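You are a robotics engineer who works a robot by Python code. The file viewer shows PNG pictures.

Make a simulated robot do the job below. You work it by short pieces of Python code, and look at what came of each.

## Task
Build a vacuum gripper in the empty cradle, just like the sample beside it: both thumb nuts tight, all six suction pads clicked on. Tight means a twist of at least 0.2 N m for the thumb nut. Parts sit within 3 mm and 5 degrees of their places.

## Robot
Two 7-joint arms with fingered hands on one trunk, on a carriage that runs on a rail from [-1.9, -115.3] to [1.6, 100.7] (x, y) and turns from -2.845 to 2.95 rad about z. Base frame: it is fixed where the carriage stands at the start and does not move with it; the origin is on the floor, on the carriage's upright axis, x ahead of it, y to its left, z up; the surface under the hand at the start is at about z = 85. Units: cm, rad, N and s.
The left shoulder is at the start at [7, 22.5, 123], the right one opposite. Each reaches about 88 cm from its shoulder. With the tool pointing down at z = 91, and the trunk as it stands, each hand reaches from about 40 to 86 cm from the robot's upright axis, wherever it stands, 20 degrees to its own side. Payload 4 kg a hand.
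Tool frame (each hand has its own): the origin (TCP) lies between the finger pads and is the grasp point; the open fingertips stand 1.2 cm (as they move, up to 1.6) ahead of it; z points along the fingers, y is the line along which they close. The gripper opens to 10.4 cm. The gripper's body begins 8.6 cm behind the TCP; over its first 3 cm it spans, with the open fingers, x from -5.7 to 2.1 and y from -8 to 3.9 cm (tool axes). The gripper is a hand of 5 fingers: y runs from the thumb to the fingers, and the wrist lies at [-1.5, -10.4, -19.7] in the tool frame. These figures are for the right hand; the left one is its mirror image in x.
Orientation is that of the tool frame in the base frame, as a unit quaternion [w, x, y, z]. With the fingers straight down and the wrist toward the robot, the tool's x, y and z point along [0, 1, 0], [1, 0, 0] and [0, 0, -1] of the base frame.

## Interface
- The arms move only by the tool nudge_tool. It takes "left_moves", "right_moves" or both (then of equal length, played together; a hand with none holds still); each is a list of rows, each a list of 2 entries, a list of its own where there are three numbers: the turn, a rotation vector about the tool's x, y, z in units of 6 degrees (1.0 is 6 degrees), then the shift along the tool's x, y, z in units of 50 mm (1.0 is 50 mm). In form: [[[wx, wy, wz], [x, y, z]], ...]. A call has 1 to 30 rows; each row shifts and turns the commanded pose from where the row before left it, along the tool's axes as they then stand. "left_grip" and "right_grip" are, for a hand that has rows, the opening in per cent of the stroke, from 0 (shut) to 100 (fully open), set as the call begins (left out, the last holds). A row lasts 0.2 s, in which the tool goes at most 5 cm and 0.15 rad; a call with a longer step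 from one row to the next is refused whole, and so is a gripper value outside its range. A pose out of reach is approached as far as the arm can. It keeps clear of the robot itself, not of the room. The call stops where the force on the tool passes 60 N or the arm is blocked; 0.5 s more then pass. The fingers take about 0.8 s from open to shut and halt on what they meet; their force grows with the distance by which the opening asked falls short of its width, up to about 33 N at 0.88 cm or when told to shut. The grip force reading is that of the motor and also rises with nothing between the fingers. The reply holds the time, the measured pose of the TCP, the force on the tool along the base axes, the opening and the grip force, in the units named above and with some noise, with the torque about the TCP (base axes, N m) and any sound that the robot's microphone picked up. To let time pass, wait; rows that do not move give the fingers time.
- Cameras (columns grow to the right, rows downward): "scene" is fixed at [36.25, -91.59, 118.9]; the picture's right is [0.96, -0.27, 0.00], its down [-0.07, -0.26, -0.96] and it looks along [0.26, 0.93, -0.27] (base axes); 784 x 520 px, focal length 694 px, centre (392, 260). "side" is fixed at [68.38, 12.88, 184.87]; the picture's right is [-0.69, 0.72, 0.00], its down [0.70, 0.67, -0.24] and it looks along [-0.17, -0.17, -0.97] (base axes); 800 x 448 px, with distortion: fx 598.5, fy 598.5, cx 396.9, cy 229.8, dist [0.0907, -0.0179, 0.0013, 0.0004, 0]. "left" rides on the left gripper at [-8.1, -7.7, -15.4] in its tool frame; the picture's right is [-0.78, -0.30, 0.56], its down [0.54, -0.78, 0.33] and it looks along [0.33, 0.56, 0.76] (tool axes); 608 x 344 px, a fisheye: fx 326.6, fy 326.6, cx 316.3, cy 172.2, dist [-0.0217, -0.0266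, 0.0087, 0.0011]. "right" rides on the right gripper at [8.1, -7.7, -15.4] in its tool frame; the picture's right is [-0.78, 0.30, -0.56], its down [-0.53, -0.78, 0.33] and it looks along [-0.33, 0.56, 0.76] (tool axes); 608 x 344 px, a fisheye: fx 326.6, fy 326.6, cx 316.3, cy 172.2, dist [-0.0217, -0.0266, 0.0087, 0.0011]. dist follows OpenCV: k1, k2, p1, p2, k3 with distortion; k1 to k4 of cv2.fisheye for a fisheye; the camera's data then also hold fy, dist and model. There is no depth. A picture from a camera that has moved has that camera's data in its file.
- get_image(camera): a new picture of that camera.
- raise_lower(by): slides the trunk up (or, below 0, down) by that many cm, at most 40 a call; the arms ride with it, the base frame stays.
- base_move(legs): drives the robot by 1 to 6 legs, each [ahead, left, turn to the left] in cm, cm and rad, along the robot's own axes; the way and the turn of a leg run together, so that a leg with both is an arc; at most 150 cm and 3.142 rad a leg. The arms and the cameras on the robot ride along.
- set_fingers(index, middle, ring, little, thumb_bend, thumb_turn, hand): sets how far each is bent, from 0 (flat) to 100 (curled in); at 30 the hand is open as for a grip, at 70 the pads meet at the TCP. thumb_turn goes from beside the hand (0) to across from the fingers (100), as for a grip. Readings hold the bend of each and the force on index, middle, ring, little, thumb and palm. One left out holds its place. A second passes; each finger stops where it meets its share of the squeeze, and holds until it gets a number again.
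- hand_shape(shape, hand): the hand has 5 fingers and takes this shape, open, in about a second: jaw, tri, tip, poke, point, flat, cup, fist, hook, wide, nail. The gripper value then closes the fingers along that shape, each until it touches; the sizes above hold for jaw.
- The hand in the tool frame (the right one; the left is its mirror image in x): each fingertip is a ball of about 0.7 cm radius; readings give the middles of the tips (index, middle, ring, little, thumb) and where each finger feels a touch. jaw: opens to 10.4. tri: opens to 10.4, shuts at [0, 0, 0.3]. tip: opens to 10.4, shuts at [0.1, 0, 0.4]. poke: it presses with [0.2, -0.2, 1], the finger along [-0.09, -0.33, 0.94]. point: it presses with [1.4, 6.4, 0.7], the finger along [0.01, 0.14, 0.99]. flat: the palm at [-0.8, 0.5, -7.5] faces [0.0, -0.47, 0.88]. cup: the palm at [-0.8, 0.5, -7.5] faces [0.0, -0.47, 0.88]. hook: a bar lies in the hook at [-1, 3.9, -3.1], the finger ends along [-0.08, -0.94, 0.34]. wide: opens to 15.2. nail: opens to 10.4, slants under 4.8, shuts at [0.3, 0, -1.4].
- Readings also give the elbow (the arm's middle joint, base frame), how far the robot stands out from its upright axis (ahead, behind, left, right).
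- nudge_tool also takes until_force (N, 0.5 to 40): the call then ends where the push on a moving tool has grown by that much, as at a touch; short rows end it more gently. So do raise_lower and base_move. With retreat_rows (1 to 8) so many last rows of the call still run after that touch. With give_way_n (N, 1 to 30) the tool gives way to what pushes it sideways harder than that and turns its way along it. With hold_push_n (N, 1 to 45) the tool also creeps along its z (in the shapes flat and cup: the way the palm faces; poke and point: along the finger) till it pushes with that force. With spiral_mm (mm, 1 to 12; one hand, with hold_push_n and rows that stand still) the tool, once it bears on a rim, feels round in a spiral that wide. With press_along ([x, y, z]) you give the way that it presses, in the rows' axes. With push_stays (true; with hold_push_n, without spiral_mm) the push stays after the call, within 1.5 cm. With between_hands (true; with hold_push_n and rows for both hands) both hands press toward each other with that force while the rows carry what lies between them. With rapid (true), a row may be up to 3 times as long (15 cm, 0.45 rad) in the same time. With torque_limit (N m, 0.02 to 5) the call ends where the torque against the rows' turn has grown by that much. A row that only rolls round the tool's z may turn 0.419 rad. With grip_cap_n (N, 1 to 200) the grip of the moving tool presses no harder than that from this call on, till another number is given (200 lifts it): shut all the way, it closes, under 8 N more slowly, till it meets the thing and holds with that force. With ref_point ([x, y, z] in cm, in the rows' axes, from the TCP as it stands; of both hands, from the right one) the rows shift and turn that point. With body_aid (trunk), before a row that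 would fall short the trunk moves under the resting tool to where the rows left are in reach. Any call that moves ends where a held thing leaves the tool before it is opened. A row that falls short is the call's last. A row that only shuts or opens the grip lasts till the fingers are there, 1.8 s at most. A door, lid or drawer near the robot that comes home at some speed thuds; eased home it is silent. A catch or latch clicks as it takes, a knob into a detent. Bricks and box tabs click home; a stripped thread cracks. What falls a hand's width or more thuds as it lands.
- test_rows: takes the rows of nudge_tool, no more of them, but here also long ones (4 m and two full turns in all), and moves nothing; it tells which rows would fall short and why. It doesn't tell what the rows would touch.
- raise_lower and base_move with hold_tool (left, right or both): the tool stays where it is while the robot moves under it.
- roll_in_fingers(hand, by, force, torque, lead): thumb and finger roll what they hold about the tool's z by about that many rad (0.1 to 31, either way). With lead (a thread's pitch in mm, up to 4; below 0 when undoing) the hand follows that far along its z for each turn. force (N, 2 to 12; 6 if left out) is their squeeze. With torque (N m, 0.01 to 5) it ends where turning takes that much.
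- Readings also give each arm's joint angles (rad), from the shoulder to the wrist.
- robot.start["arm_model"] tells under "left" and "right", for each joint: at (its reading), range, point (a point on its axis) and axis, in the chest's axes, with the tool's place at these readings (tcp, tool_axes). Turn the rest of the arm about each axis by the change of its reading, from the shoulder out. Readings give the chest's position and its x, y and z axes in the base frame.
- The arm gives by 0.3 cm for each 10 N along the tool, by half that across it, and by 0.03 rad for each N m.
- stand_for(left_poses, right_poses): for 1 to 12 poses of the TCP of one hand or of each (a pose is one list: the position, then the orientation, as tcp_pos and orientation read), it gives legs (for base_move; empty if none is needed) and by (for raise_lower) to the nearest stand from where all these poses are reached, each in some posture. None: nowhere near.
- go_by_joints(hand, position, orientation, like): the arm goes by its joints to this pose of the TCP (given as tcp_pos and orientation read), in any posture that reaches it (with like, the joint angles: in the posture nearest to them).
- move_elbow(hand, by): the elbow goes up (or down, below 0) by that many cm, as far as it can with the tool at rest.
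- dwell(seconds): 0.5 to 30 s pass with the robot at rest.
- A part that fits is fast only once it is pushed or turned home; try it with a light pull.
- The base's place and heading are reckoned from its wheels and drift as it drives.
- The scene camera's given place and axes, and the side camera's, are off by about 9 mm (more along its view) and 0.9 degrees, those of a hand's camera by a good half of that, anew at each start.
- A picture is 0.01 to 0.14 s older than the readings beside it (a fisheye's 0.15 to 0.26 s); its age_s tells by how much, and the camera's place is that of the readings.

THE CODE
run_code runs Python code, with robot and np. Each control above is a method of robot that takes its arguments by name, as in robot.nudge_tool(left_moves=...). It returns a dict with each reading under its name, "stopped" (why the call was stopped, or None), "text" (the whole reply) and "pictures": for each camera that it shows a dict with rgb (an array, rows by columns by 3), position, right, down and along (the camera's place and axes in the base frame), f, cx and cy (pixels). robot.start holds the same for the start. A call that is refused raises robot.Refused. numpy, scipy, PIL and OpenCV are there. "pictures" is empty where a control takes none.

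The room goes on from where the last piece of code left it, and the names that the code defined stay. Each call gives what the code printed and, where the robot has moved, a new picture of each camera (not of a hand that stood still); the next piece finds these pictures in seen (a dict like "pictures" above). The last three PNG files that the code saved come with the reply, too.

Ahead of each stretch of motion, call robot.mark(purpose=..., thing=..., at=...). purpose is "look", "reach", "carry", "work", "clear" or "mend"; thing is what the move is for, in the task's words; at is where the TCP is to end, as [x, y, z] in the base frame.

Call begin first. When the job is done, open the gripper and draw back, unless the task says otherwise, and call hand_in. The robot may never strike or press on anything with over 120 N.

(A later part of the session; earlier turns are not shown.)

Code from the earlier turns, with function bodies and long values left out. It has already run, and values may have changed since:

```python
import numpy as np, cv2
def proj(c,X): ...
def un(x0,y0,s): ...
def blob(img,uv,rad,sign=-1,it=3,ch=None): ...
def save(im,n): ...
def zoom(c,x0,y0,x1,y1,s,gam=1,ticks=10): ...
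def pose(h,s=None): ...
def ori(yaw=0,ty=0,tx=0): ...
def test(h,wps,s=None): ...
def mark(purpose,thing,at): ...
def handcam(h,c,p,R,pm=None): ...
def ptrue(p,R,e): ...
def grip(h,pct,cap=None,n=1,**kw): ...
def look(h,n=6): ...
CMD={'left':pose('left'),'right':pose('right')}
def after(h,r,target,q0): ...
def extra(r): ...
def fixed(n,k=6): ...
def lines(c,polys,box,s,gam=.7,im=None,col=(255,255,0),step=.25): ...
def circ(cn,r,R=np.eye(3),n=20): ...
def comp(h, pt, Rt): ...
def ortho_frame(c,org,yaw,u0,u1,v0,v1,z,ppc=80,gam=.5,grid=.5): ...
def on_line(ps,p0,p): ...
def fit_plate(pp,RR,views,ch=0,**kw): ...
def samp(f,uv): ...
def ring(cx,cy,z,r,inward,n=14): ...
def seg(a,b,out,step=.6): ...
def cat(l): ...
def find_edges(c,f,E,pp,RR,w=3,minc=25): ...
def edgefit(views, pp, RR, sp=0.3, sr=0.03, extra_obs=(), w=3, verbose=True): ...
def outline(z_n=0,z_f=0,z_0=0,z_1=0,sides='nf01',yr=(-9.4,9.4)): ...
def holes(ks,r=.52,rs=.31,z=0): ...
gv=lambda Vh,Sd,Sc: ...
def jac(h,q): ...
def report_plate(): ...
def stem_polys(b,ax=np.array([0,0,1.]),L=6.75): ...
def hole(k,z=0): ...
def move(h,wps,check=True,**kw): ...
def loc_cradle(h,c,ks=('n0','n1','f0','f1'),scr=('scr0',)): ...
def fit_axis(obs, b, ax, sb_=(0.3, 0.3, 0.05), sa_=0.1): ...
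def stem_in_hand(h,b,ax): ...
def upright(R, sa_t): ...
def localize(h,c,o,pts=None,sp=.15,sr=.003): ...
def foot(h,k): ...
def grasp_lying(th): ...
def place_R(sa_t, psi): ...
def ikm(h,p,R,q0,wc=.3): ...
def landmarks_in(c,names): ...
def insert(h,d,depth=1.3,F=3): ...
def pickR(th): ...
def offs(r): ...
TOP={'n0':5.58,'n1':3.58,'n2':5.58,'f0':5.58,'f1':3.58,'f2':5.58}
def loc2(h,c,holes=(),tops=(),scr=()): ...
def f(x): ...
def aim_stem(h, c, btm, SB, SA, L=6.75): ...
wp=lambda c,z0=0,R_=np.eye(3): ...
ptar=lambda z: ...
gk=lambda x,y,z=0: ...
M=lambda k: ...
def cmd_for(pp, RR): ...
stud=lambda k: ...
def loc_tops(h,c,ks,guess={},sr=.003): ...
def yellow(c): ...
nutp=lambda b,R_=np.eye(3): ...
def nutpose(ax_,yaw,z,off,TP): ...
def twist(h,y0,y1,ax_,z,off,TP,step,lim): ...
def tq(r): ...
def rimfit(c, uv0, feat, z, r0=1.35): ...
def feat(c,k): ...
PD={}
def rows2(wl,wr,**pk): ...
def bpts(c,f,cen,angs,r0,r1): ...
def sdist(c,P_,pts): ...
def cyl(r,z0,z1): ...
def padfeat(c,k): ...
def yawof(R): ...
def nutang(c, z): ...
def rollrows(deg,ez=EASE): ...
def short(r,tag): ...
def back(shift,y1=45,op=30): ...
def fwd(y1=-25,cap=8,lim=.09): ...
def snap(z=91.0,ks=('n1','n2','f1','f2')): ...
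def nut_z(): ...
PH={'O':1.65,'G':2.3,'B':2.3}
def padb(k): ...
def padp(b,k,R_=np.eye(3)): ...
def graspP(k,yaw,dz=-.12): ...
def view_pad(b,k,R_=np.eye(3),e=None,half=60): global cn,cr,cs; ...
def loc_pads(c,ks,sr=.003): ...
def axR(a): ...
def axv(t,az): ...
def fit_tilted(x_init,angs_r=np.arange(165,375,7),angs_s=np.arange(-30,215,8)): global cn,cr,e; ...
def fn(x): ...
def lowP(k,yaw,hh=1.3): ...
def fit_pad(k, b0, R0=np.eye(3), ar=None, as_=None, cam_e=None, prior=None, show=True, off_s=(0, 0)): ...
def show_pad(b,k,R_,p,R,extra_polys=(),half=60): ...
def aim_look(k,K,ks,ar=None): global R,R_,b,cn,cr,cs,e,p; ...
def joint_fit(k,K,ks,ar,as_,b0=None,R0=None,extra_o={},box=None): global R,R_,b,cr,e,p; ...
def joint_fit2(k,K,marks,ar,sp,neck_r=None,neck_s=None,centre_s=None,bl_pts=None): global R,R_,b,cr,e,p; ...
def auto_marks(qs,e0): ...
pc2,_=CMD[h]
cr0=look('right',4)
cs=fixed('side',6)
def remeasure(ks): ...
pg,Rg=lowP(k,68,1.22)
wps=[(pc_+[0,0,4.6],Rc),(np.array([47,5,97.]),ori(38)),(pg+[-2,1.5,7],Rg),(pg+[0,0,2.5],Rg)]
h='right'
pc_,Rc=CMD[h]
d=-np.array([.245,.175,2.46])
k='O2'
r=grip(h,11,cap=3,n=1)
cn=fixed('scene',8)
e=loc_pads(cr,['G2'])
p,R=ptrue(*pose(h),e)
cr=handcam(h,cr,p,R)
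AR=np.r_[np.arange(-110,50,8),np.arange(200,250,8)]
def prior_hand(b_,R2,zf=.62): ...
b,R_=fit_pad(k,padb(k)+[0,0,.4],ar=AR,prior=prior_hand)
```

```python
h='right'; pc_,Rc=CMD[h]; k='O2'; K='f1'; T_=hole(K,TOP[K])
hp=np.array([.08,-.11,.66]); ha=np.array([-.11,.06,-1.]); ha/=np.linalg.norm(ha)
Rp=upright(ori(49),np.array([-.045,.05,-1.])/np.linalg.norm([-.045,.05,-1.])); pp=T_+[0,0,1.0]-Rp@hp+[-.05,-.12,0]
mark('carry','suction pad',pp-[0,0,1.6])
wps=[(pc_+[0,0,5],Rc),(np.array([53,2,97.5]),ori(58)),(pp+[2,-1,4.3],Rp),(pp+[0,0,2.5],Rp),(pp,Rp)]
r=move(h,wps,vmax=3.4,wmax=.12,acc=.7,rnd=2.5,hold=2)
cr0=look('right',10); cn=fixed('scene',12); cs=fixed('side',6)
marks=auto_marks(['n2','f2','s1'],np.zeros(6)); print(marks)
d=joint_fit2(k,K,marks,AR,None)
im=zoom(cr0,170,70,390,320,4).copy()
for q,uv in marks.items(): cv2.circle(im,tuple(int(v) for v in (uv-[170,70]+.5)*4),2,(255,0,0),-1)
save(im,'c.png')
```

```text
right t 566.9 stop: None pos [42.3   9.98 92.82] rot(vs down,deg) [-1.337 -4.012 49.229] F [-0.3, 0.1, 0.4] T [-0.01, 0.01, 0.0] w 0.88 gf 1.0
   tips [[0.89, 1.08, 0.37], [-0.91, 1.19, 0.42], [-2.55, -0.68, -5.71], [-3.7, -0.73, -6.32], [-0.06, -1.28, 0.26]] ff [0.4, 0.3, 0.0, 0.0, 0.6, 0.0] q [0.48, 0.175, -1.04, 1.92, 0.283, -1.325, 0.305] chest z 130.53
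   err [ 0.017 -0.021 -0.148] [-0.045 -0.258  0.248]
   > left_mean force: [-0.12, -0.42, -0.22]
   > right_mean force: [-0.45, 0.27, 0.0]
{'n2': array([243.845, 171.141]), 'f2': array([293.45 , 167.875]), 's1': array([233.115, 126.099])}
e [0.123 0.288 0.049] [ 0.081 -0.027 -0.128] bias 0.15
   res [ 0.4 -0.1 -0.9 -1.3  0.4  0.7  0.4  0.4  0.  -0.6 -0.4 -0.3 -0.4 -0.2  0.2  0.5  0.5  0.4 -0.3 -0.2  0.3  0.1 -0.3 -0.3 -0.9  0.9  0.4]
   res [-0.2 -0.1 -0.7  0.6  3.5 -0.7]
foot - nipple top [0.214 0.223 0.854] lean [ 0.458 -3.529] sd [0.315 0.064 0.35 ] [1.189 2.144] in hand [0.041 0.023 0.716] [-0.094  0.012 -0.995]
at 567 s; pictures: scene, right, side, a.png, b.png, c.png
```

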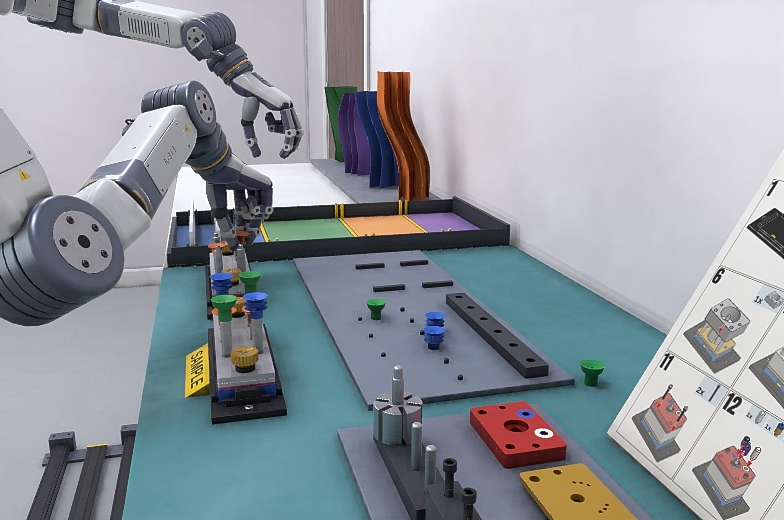

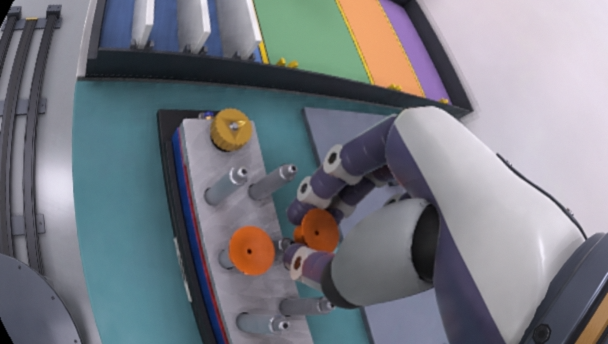

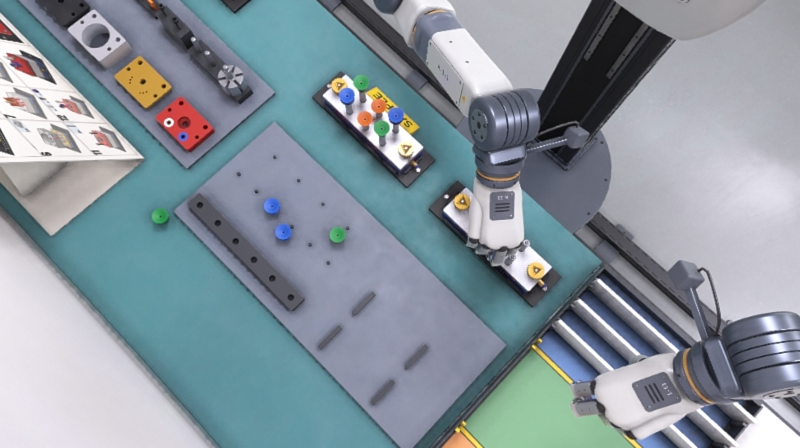

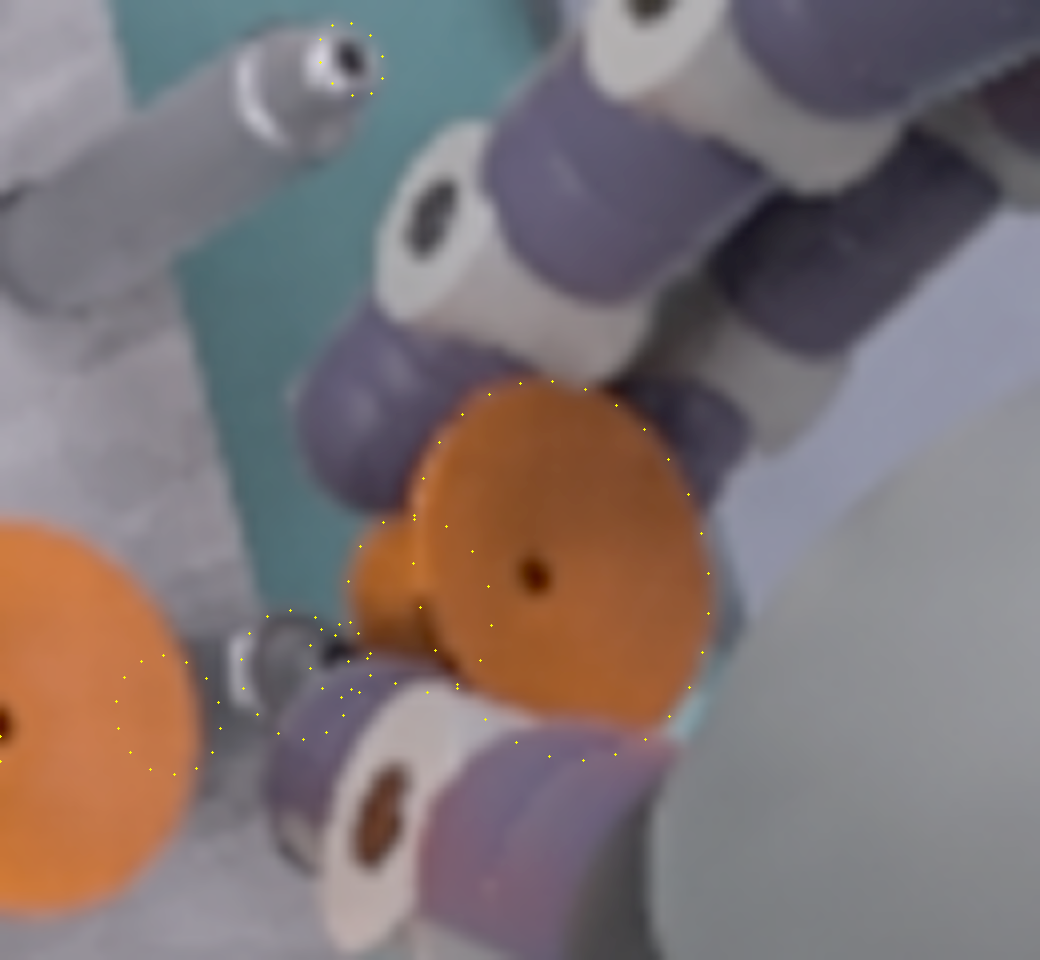

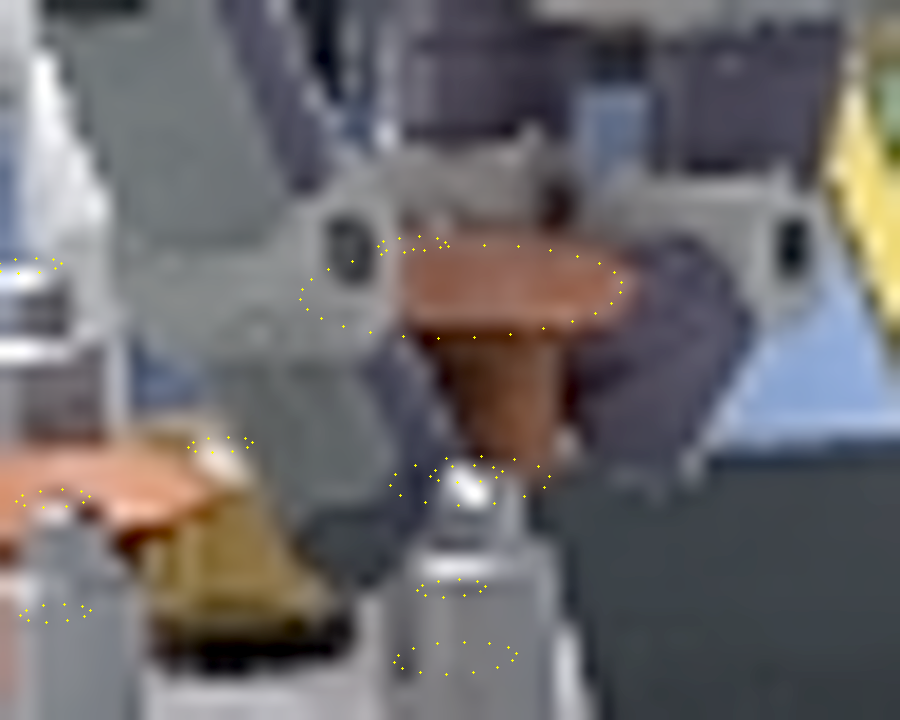

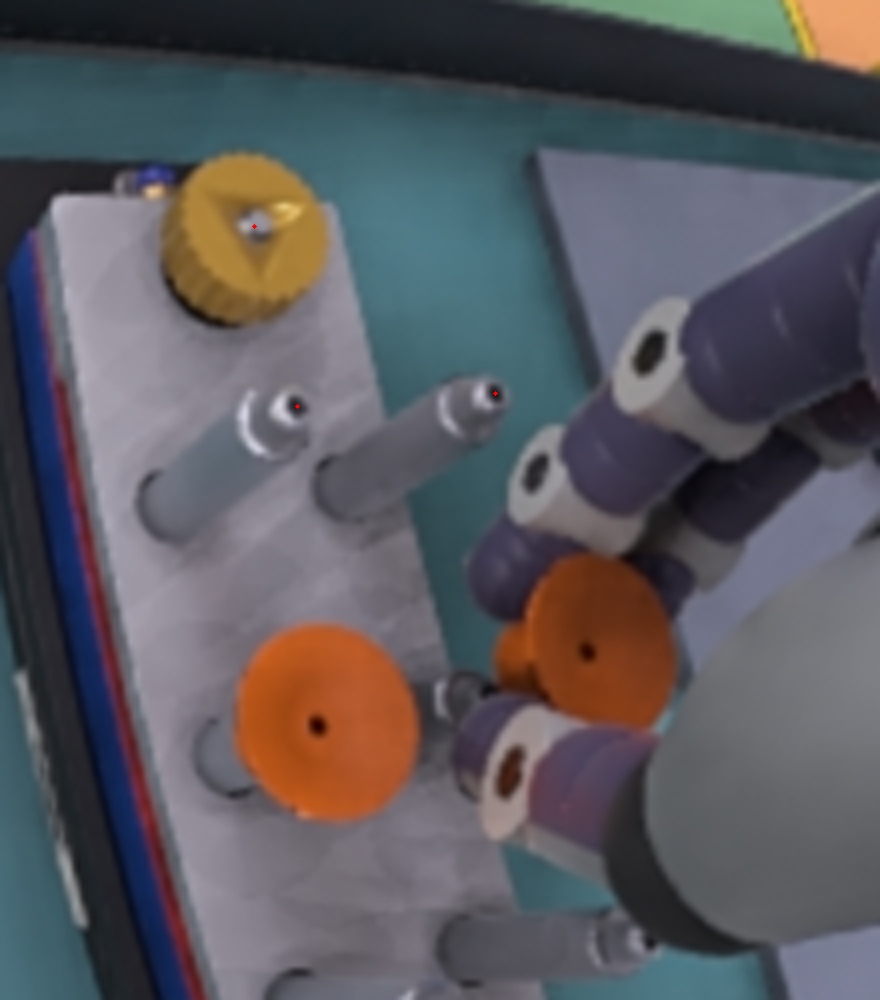

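```python
uc=un(170,70,4)
marks.update({'f0':blob(cr0['rgb'],uc(647,942),2.4,it=2),'f1':uc(486,692)})
marks.update(auto_marks(['n0'],e)); print(marks)
m2={q:v for q,v in marks.items() if q!='s1'}
e=localize('right',cr0,m2,{q:hole(q,TOP[q]-.03) for q in m2}); cr=handcam('right',cr0,*ptrue(*pose('right'),e))
for z in (92.25,92.35,92.45):
    X,r_,sd=rimfit(cr,proj(cr,hole('n1',z-87.72))[0],padfeat(cr,'O'),z); print(z,X-hole('n1',z-87.72),round(r_,3),round(sd,3),'scene px (c.png frame)',(proj(cn,X)[0]-[195,225]+.5)*16-.5)
print('n0 top in that frame',(proj(cn,hole('n0',TOP['n0']))[0]-[195,225]+.5)*16-.5,'f0',(proj(cn,hole('f0',TOP['f0']))[0]-[195,225]+.5)*16-.5,'n2',(proj(cn,hole('n2',TOP['n2']))[0]-[195,225]+.5)*16-.5,'f2',(proj(cn,hole('f2',TOP['f2']))[0]-[195,225]+.5)*16-.5)
uv=proj(cn,b+R_@[0,0,1.65])[0]; ub=un(int(uv[0])-25,int(uv[1])-15,18)
uv=proj(cr,b+R_@[0,0,1.65])[0]; ua=un(int(uv[0])-70,int(uv[1])-70,8)
nr=bpts(cr,padfeat(cr,'O'),ua(420,585),np.arange(150,240,12),4,14)
sp=bpts(cn,padfeat(cn,'O'),ub(520,283),np.r_[np.arange(-110,-10,14),0,10],1.,9)
print((sp-ub(0,0))*18)
ns=np.array([ub(562,370),ub(562,410),ub(560,440)])
d=joint_fit2(k,K,m2,AR,np.array([ub(480,228),ub(540,231),ub(600,247),ub(640,285),ub(600,322),ub(520,332),ub(450,330)]),neck_r=nr,neck_s=None)
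```

```text
{'n2': array([243.845, 171.141]), 'f2': array([293.45 , 167.875]), 's1': array([233.115, 126.099]), 'f0': array([332.37 , 304.445]), 'f1': array([291.125, 242.625]), 'n0': array([285.05 , 325.364])}
loc e [0.105 0.273 0.049] [-0.016  0.005 -0.31 ] res [0.2 0.2 0.8 0.9 0.5]
92.25 [-0.063  0.062  0.   ] 1.308 0.018 scene px (c.png frame) [338.943 332.386]
92.35 [-0.118  0.059  0.   ] 1.299 0.018 scene px (c.png frame) [332.226 322.437]
92.45 [-0.172  0.055  0.   ] 1.29 0.018 scene px (c.png frame) [325.531 312.474]
n0 top in that frame [350.911 330.901] f0 [718.002 308.877] n2 [327.869 123.793] f2 [669.696 104.864]
[[503.219 236.893]
 [515.167 237.018]
 [526.39  237.529]
 [536.332 242.578]
 [549.942 241.788]
 [568.643 242.184]
 [597.957 244.977]
 [620.237 261.694]
 [627.163 283.   ]
 [623.112 301.181]]
e [0.086 0.266 0.096] [ 0.037 -0.038 -0.237] bias -0.09
   res [ 0.5 -0.  -0.9 -1.4  0.2  0.5  0.2  0.3 -0.3 -0.8 -0.5 -0.4 -0.6 -0.4  0.1  0.4  0.5  0.3 -0.2 -0.   0.4  0.3 -0.2 -0.2 -0.8  1.   0.6]
   res [ 1.5  1.6  1.5  4.1  2.7  0.3 -1.3]
   res [ 0.  -0.2 -1.   0.3 -1.4  1.6  1.6  0.6 -0.5 -2.1]
   res [-1.  -0.4  0.2  0.2 -0.   0.2  0.5 -0.8]
foot - nipple top [0.144 0.207 0.964] lean [-0.25 -3.62] sd [0.041 0.022 0.037] [0.77  0.795] in hand [0.067 0.01  0.651] [-0.087  0.003 -0.996]
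at 567 s; pictures: a.png, b.png
```

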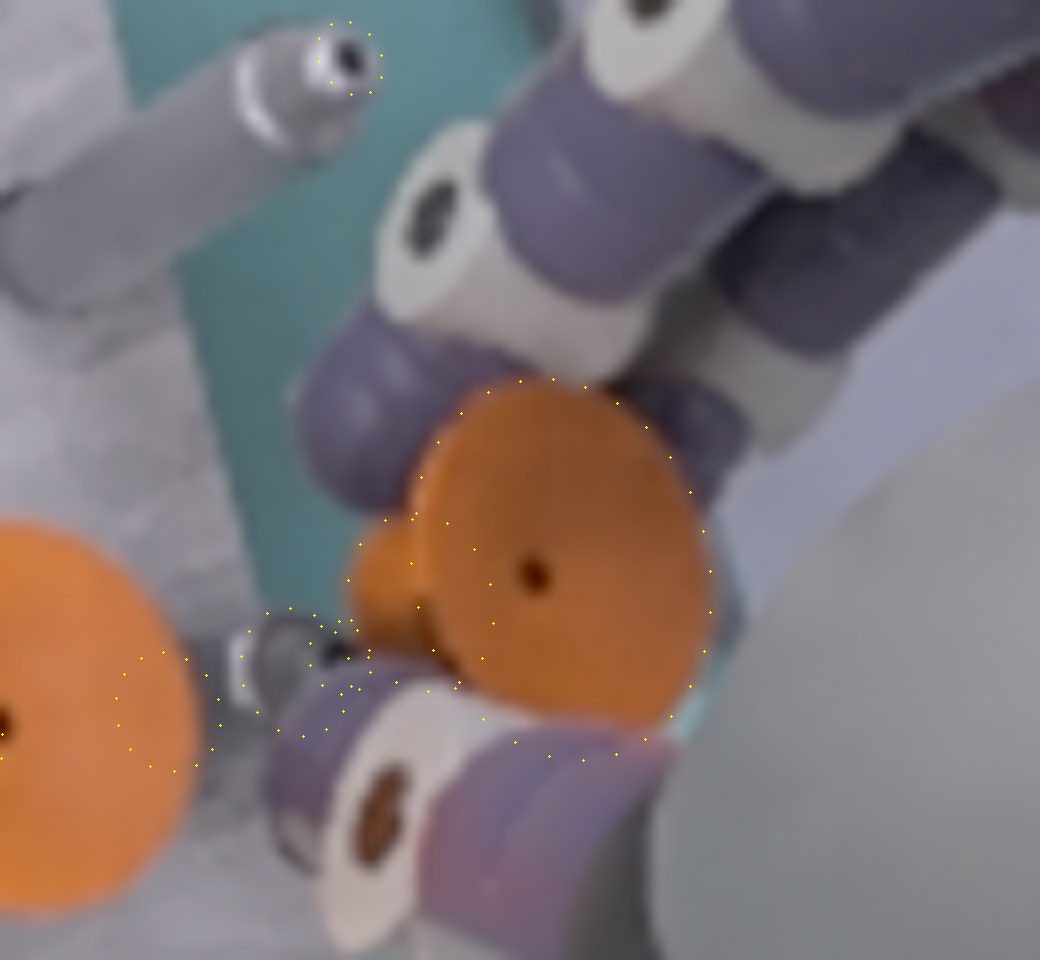

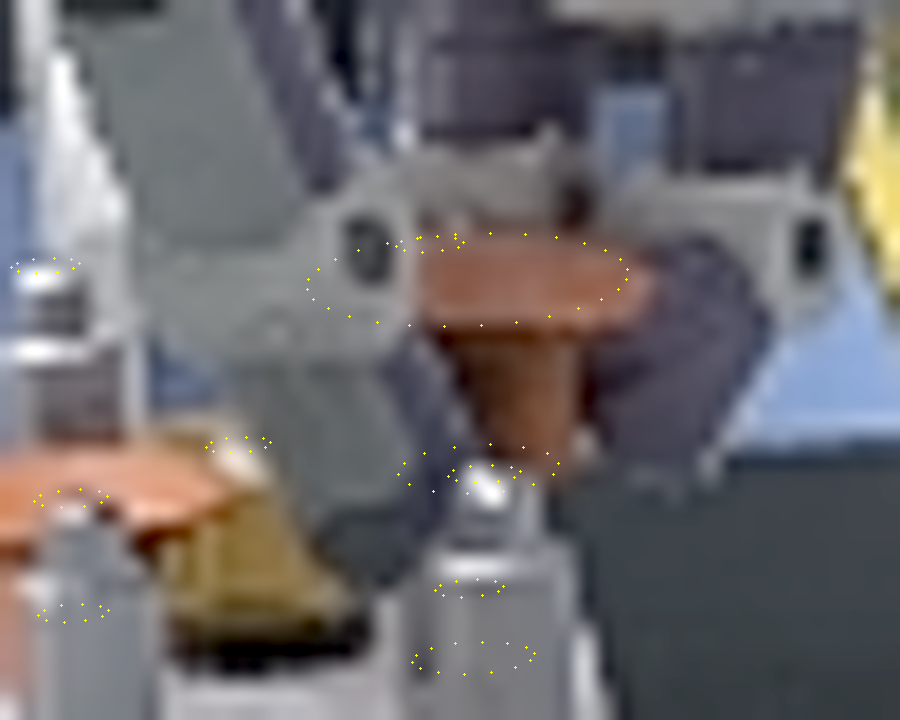

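```python
h='right'; pc_,Rc=CMD[h]; hp,ha=R.T@(b-p),R.T@R_[:,2]; p_h=p.copy()
OFFS=np.array([.5,.35])
a=pc_+[-.17,-.21,-.45]
r=move(h,[(a,Rc),(a-[0,0,1.02],Rc)],vmax=.25,acc=.14,rnd=.12,until_force=2.5,hold=1); print(r.get('right_touch'),r.get('heard'))
cr0=look('right',8); cn=fixed('scene',10)
marks=auto_marks(['n2','f2','n0'],e)
e=localize('right',cr0,marks,{q:hole(q,TOP[q]-.03) for q in marks}); p,R=ptrue(*pose(h),e); cr=handcam('right',cr0,p,R); print('hand moved',p-p_h)
def show_on(k,K,dz=-.48):
    b_=hole(K,TOP[K]+dz); top=b_+[0,0,PH[k[0]]]
    uv=proj(cr,top)[0]; x0,y0=int(uv[0])-70,int(uv[1])-70; save(lines(cr,padp(b_,k)+[circ(hole(q,TOP[q]),.28,n=10) for q in TOP],(x0,y0,x0+130,y0+120),8),'a.png')
    c2=dict(cn); c2['cx']=cn['cx']+OFFS[0]; c2['cy']=cn['cy']+OFFS[1]
    uv=proj(cn,top)[0]; x0,y0=int(uv[0])-25,int(uv[1])-15; save(lines(c2,padp(b_,k),(x0,y0,x0+50,y0+40),18),'b.png')
show_on(k,K)
```

```text
right t 568.9 stop: None pos [42.24  9.97 91.66] rot(vs down,deg) [-1.003 -4.012 49.23 ] F [0.3, -0.7, -0.1] T [-0.02, 0.02, -0.01] w 0.88 gf 0.4
   tips [[0.89, 1.08, 0.37], [-0.91, 1.19, 0.42], [-2.55, -0.68, -5.71], [-3.7, -0.73, -6.32], [-0.06, -1.28, 0.26]] ff [0.4, 0.3, 0.0, 0.1, 0.6, 0.1] q [0.461, 0.183, -1.049, 1.901, 0.269, -1.286, 0.304] chest z 130.53
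   err [0.127 0.179 0.162] [ 0.25  -0.124  0.258]
[[0.65, 0.99, -0.48], [-0.54, 0.71, 0.07], None, None, [-0.03, -0.87, -0.43]] None
loc e [ 0.06   0.218 -0.25 ] [-0.017  0.019 -0.065] res [0.1 0.2 0.1]
hand moved [-0.085 -0.059 -1.506]
at 569 s; pictures: scene, right, side, a.png, b.png
```

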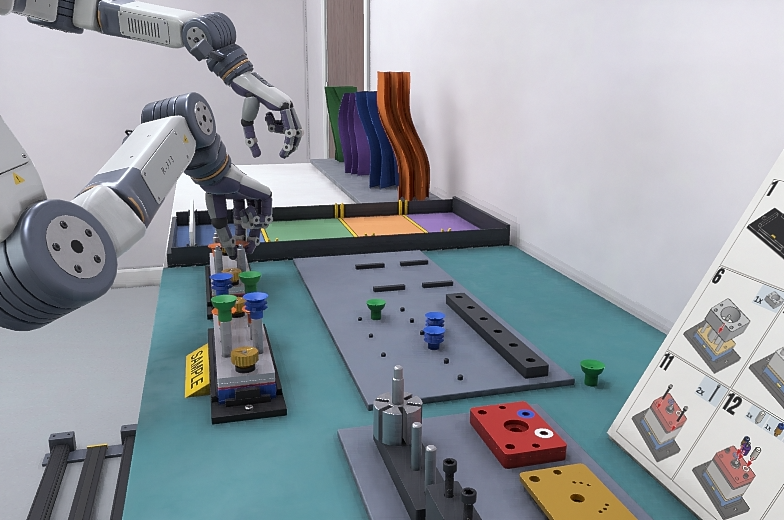

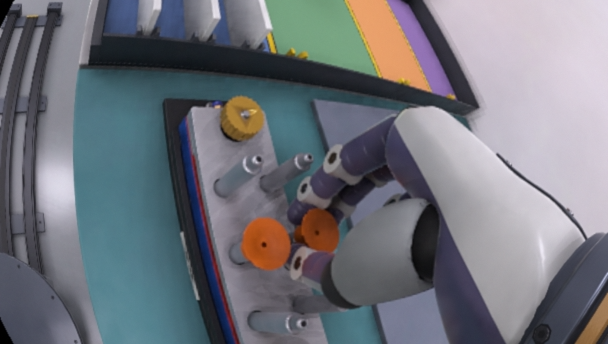

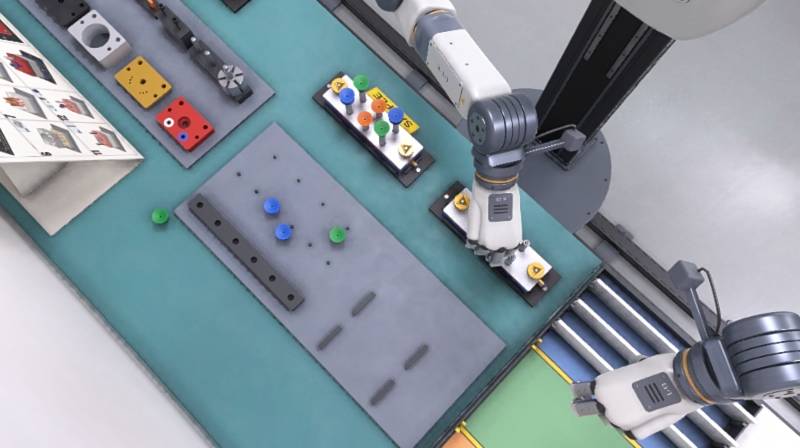

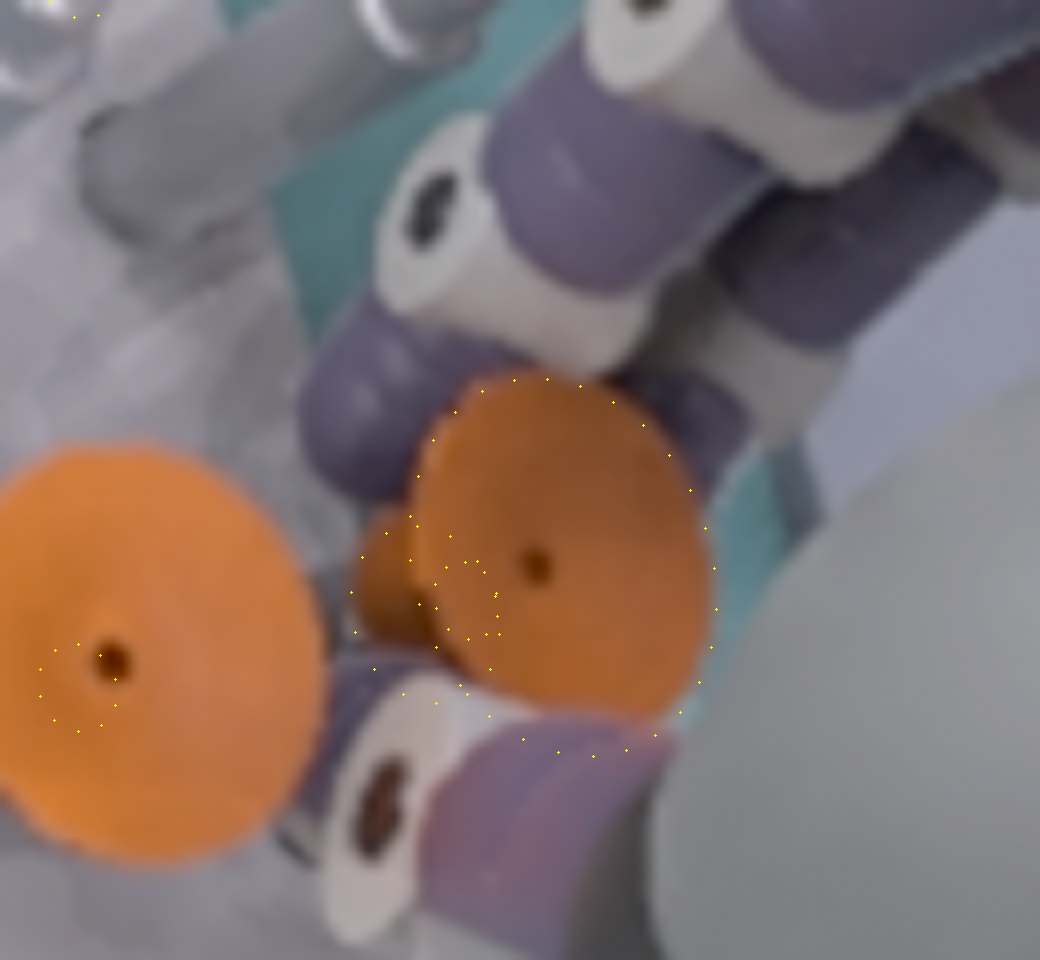

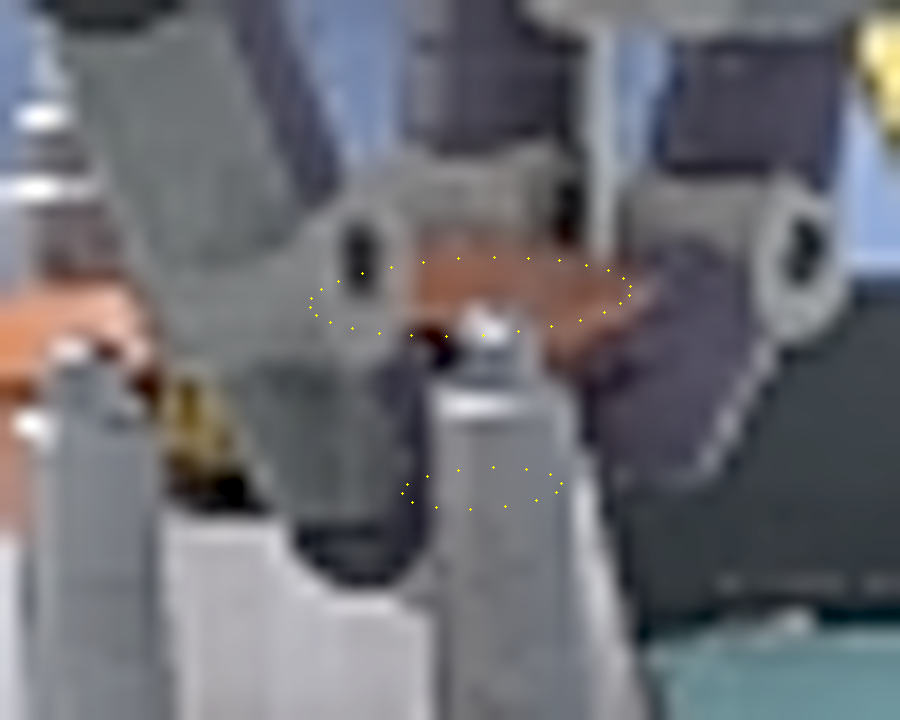

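```python
def release_and_press(k,K,yaw,op=27,F=10):
    global e
    h='right'; pc_,Rc=CMD[h]; pt,_=ptrue(*pose(h),e); offc=pc_-pt; print('cmd-true',offc)
    Rq=ori(yaw); top=hole(K,TOP[K]-.5+PH[k[0]]); pq=top+[0,0,1.25+.55]-Rq@np.array([0,.08,0])+offc
    mark('work','suction pad',top+[0,0,1.])
    r=move(h,[(np.r_[pc_[:2],pq[2]-.9],Rc),(pq,Rq)],grip=op,grip_cap_n=10,pre=2,vmax=1.,acc=.45,rnd=.5,until_force=4)
    if r['stopped']: return r
    c=fixed('scene',6); uv=proj(c,top)[0]; x0,y0=int(uv[0])-25,int(uv[1])-15; c2=dict(c); c2['cx']=c['cx']+OFFS[0]; c2['cy']=c['cy']+OFFS[1]
    save(lines(c2,padp(top-[0,0,PH[k[0]]],k),(x0,y0,x0+50,y0+40),18),'b.png')
    c=look('right',4); X,r_,sd=rimfit(handcam(h,c,*ptrue(*pose(h),e)),proj(c,top)[0],padfeat(c,k[0]),top[2]); print('pad vs place',X-top,r_,sd)
    save(zoom(c,230,160,360,290,7,.7),'a.png')
    if np.linalg.norm(X-top)>.45: print('not pressing'); return r
    r=move(h,[(pq-[0,0,.35],Rq),(pq-[0,0,1.6],Rq)],grip=0,grip_cap_n=8,pre=3,vmax=.18,acc=.2,rnd=.1,until_force=F); print(r.get('heard'))
    c=fixed('scene',6); c2=dict(c); c2['cx']=c['cx']+OFFS[0]; c2['cy']=c['cy']+OFFS[1]; save(lines(c2,padp(top-[0,0,PH[k[0]]+.13],k),(x0,y0,x0+50,y0+40),18),'c.png')
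    return r
r=release_and_press('O2','f1',49)
```

```text
cmd-true [-0.188 -0.397  0.087]
right t 571.8 stop: None pos [42.16  9.7  94.27] rot(vs down,deg) [ 0.251 -0.418 49.25 ] F [0.2, -0.2, 1.1] T [0.0, 0.01, 0.01] w 2.8 gf 0.2
   tips [[0.89, 2.04, 0.33], [-0.89, 2.2, 0.4], [-2.49, -0.77, -5.48], [-3.57, -0.87, -6.25], [-0.07, -2.19, 0.29]] ff [0.0, 0.0, 0.0, 0.0, 0.1, 0.0] q [0.508, 0.162, -1.002, 1.927, 0.37, -1.395, 0.3] chest z 130.52
   err [ 0.155  0.061 -0.067] [ 0.389 -0.268  0.25 ]
pad vs place [-0.228 -0.021  0.   ] 1.2897919248268006 0.04483718623230996
right t 575.8 stop: stopped in row 13 (right hand): the force on the tool changed by as much as was asked; the commanded pose now lies on the row's line, as far along as the tool got pos [42.15  9.87 93.49] rot(vs down,deg) [ 0.251 -0.418 49.142] F [0.0, -0.6, 1.0] T [-0.02, -0.04, 0.02] w 0.01 gf 7.9
   tips [[0.84, 0.28, 0.48], [-0.83, 0.5, 0.35], [-2.5, -0.56, -6.52], [-3.66, -0.57, -7.14], [-0.03, -0.38, 0.22]] ff [0.1, 0.1, 0.1, 0.0, 0.1, 0.0] q [0.496, 0.164, -1.009, 1.911, 0.36, -1.372, 0.297] chest z 130.51
   err [0.145 0.231 0.753] [ 0.389 -0.268  0.143]
   > heard: snap
   > stopped in row 13 (right hand): the force on the tool changed by as much as was asked; the commanded pose now lies on the row's line, as far along as the tool got
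snap
at 576 s; pictures: scene, right, side, b.png, a.png, c.png
```

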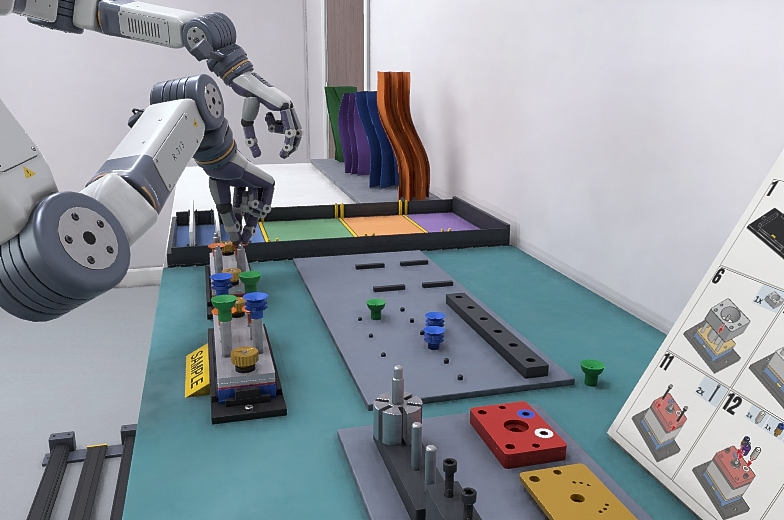

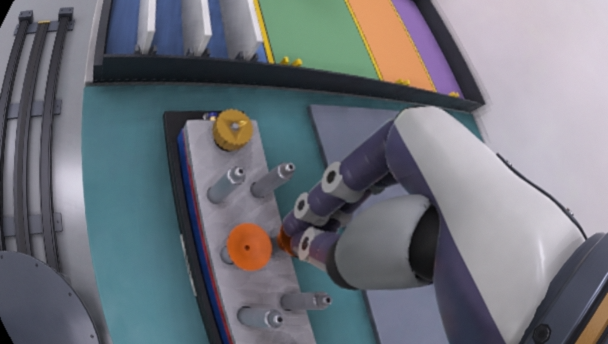

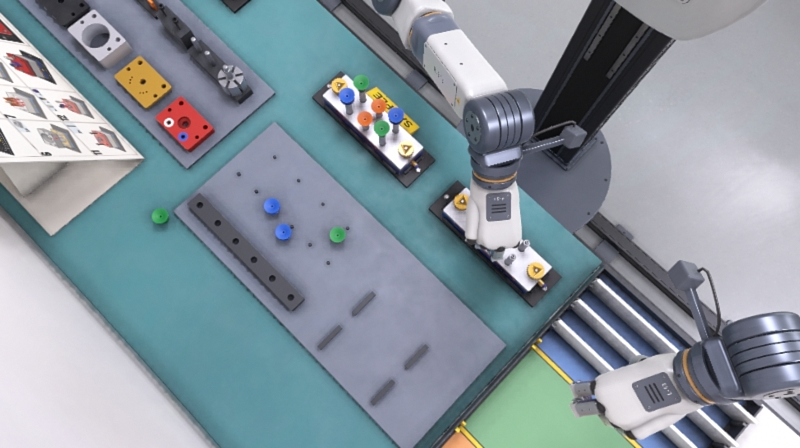

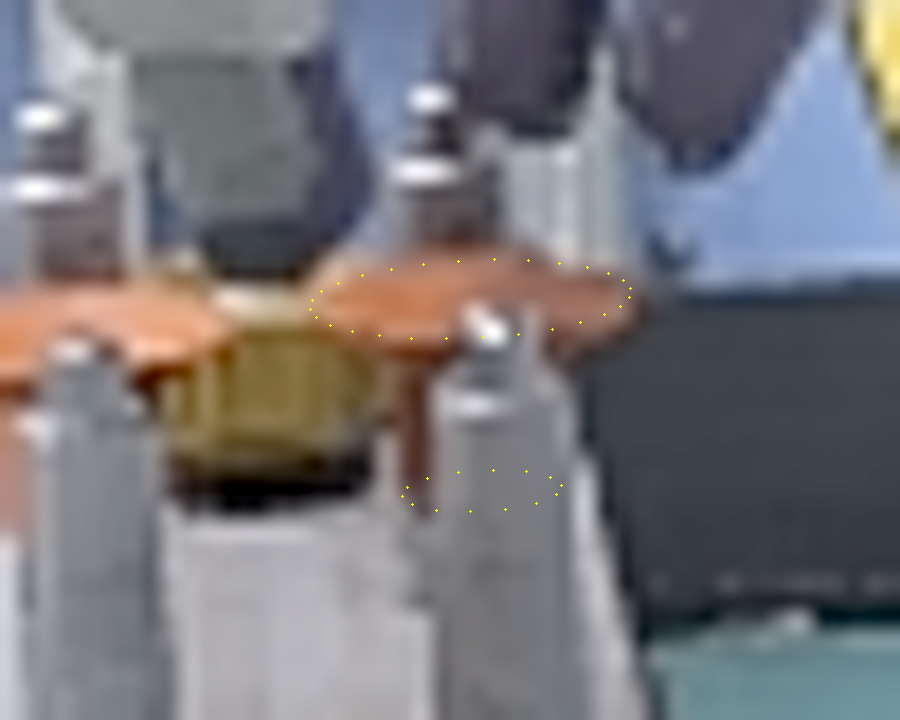

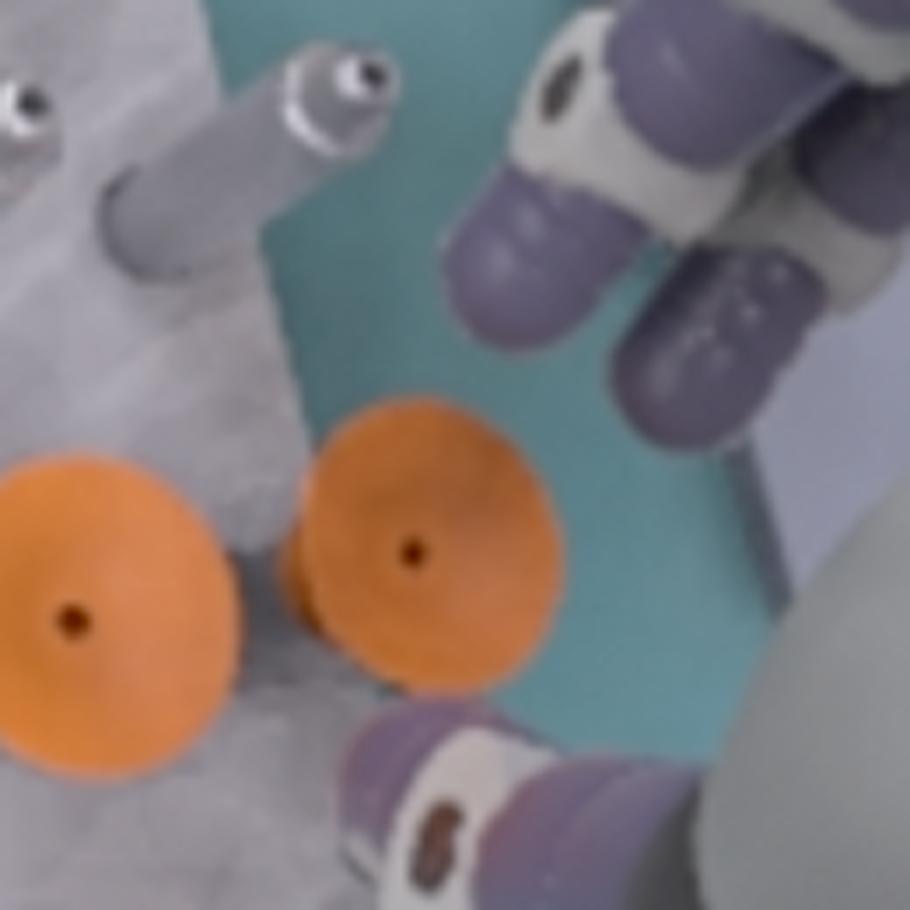

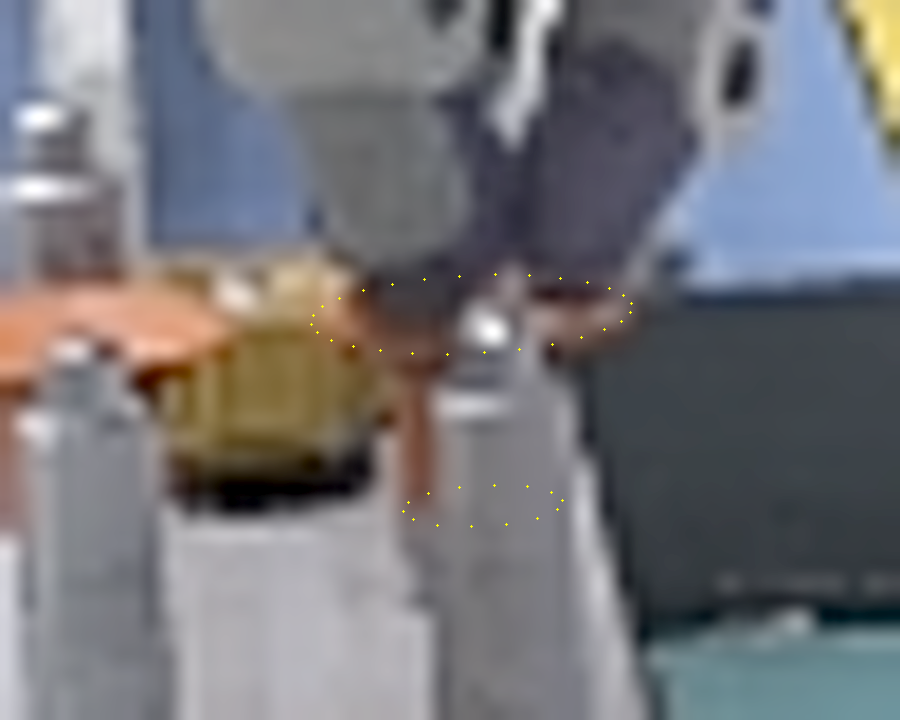

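```python
h='right'; pc_,Rc=CMD[h]; k='G2'
for K_,y in (('f2',40),('n2',80),('n0',5),('n0',50),('f0',62)):
    T_=hole(K_,TOP[K_]); print(K_,y,test(h,[(T_+[0,0,5],ori(y)),(T_+[0,0,.3],ori(y))]).split('\n')[0][:150])
TPN=np.array([0,.03,0.])
pg,Rg=lowP(k,50,1.22)
mark('reach','suction pad',pg)
corr=np.array([-.2,-.22,.05])
wps=[(pc_+[0,0,3.2],Rc),(np.array([49,3,97.]),ori(50)),(pg+corr+[-1.5,1.5,7.5],Rg),(pg+corr+[0,0,3.0],Rg)]
r=move(h,wps,grip=30,grip_cap_n=10,vmax=3.6,acc=.8,rnd=2.,hold=2)
cr=look('right',6); e=loc_pads(cr,['G2']); print(ptrue(*pose('right'),e)[0]-pg)
view_pad(padb(k),k,e=e); save(zoom(cn,195,225,260,265,16,.7),'c.png')
```

```text
f2 40 every row is in reach
n2 80 every row is in reach
n0 5 every row is in reach
n0 50 every row is in reach
f0 62 every row is in reach
right t 578.9 stop: None pos [58.27 -9.29 89.93] rot(vs down,deg) [ 0.251 -0.418 50.014] F [-0.3, -0.1, -0.2] T [0.03, 0.0, -0.02] w 3.06 gf 0.2
   tips [[0.88, 2.38, 0.43], [-0.91, 2.23, 0.33], [-2.44, -0.7, -5.64], [-3.74, -0.87, -6.22], [-0.07, -2.4, 0.23]] ff [0.0, 0.0, 0.1, 0.0, 0.1, 0.1] q [0.609, 0.443, -0.721, 1.531, 0.876, -1.105, -0.272] chest z 130.53
   err [ 0.195  0.13  -0.21 ] [ 0.391 -0.264  0.014]
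   > left_mean force: [0.3, 0.08, -0.21]
   > right_mean force: [0.14, -0.04, -0.11]
   G2 [-0.149 -0.14   0.   ] 1.298 0.034
loc e [0.107 0.136 0.067] [ 0.003 -0.002 -0.   ] res [0.]
[0.102 0.046 2.907]
at 579 s; pictures: scene, right, side, a.png, b.png, c.png
```

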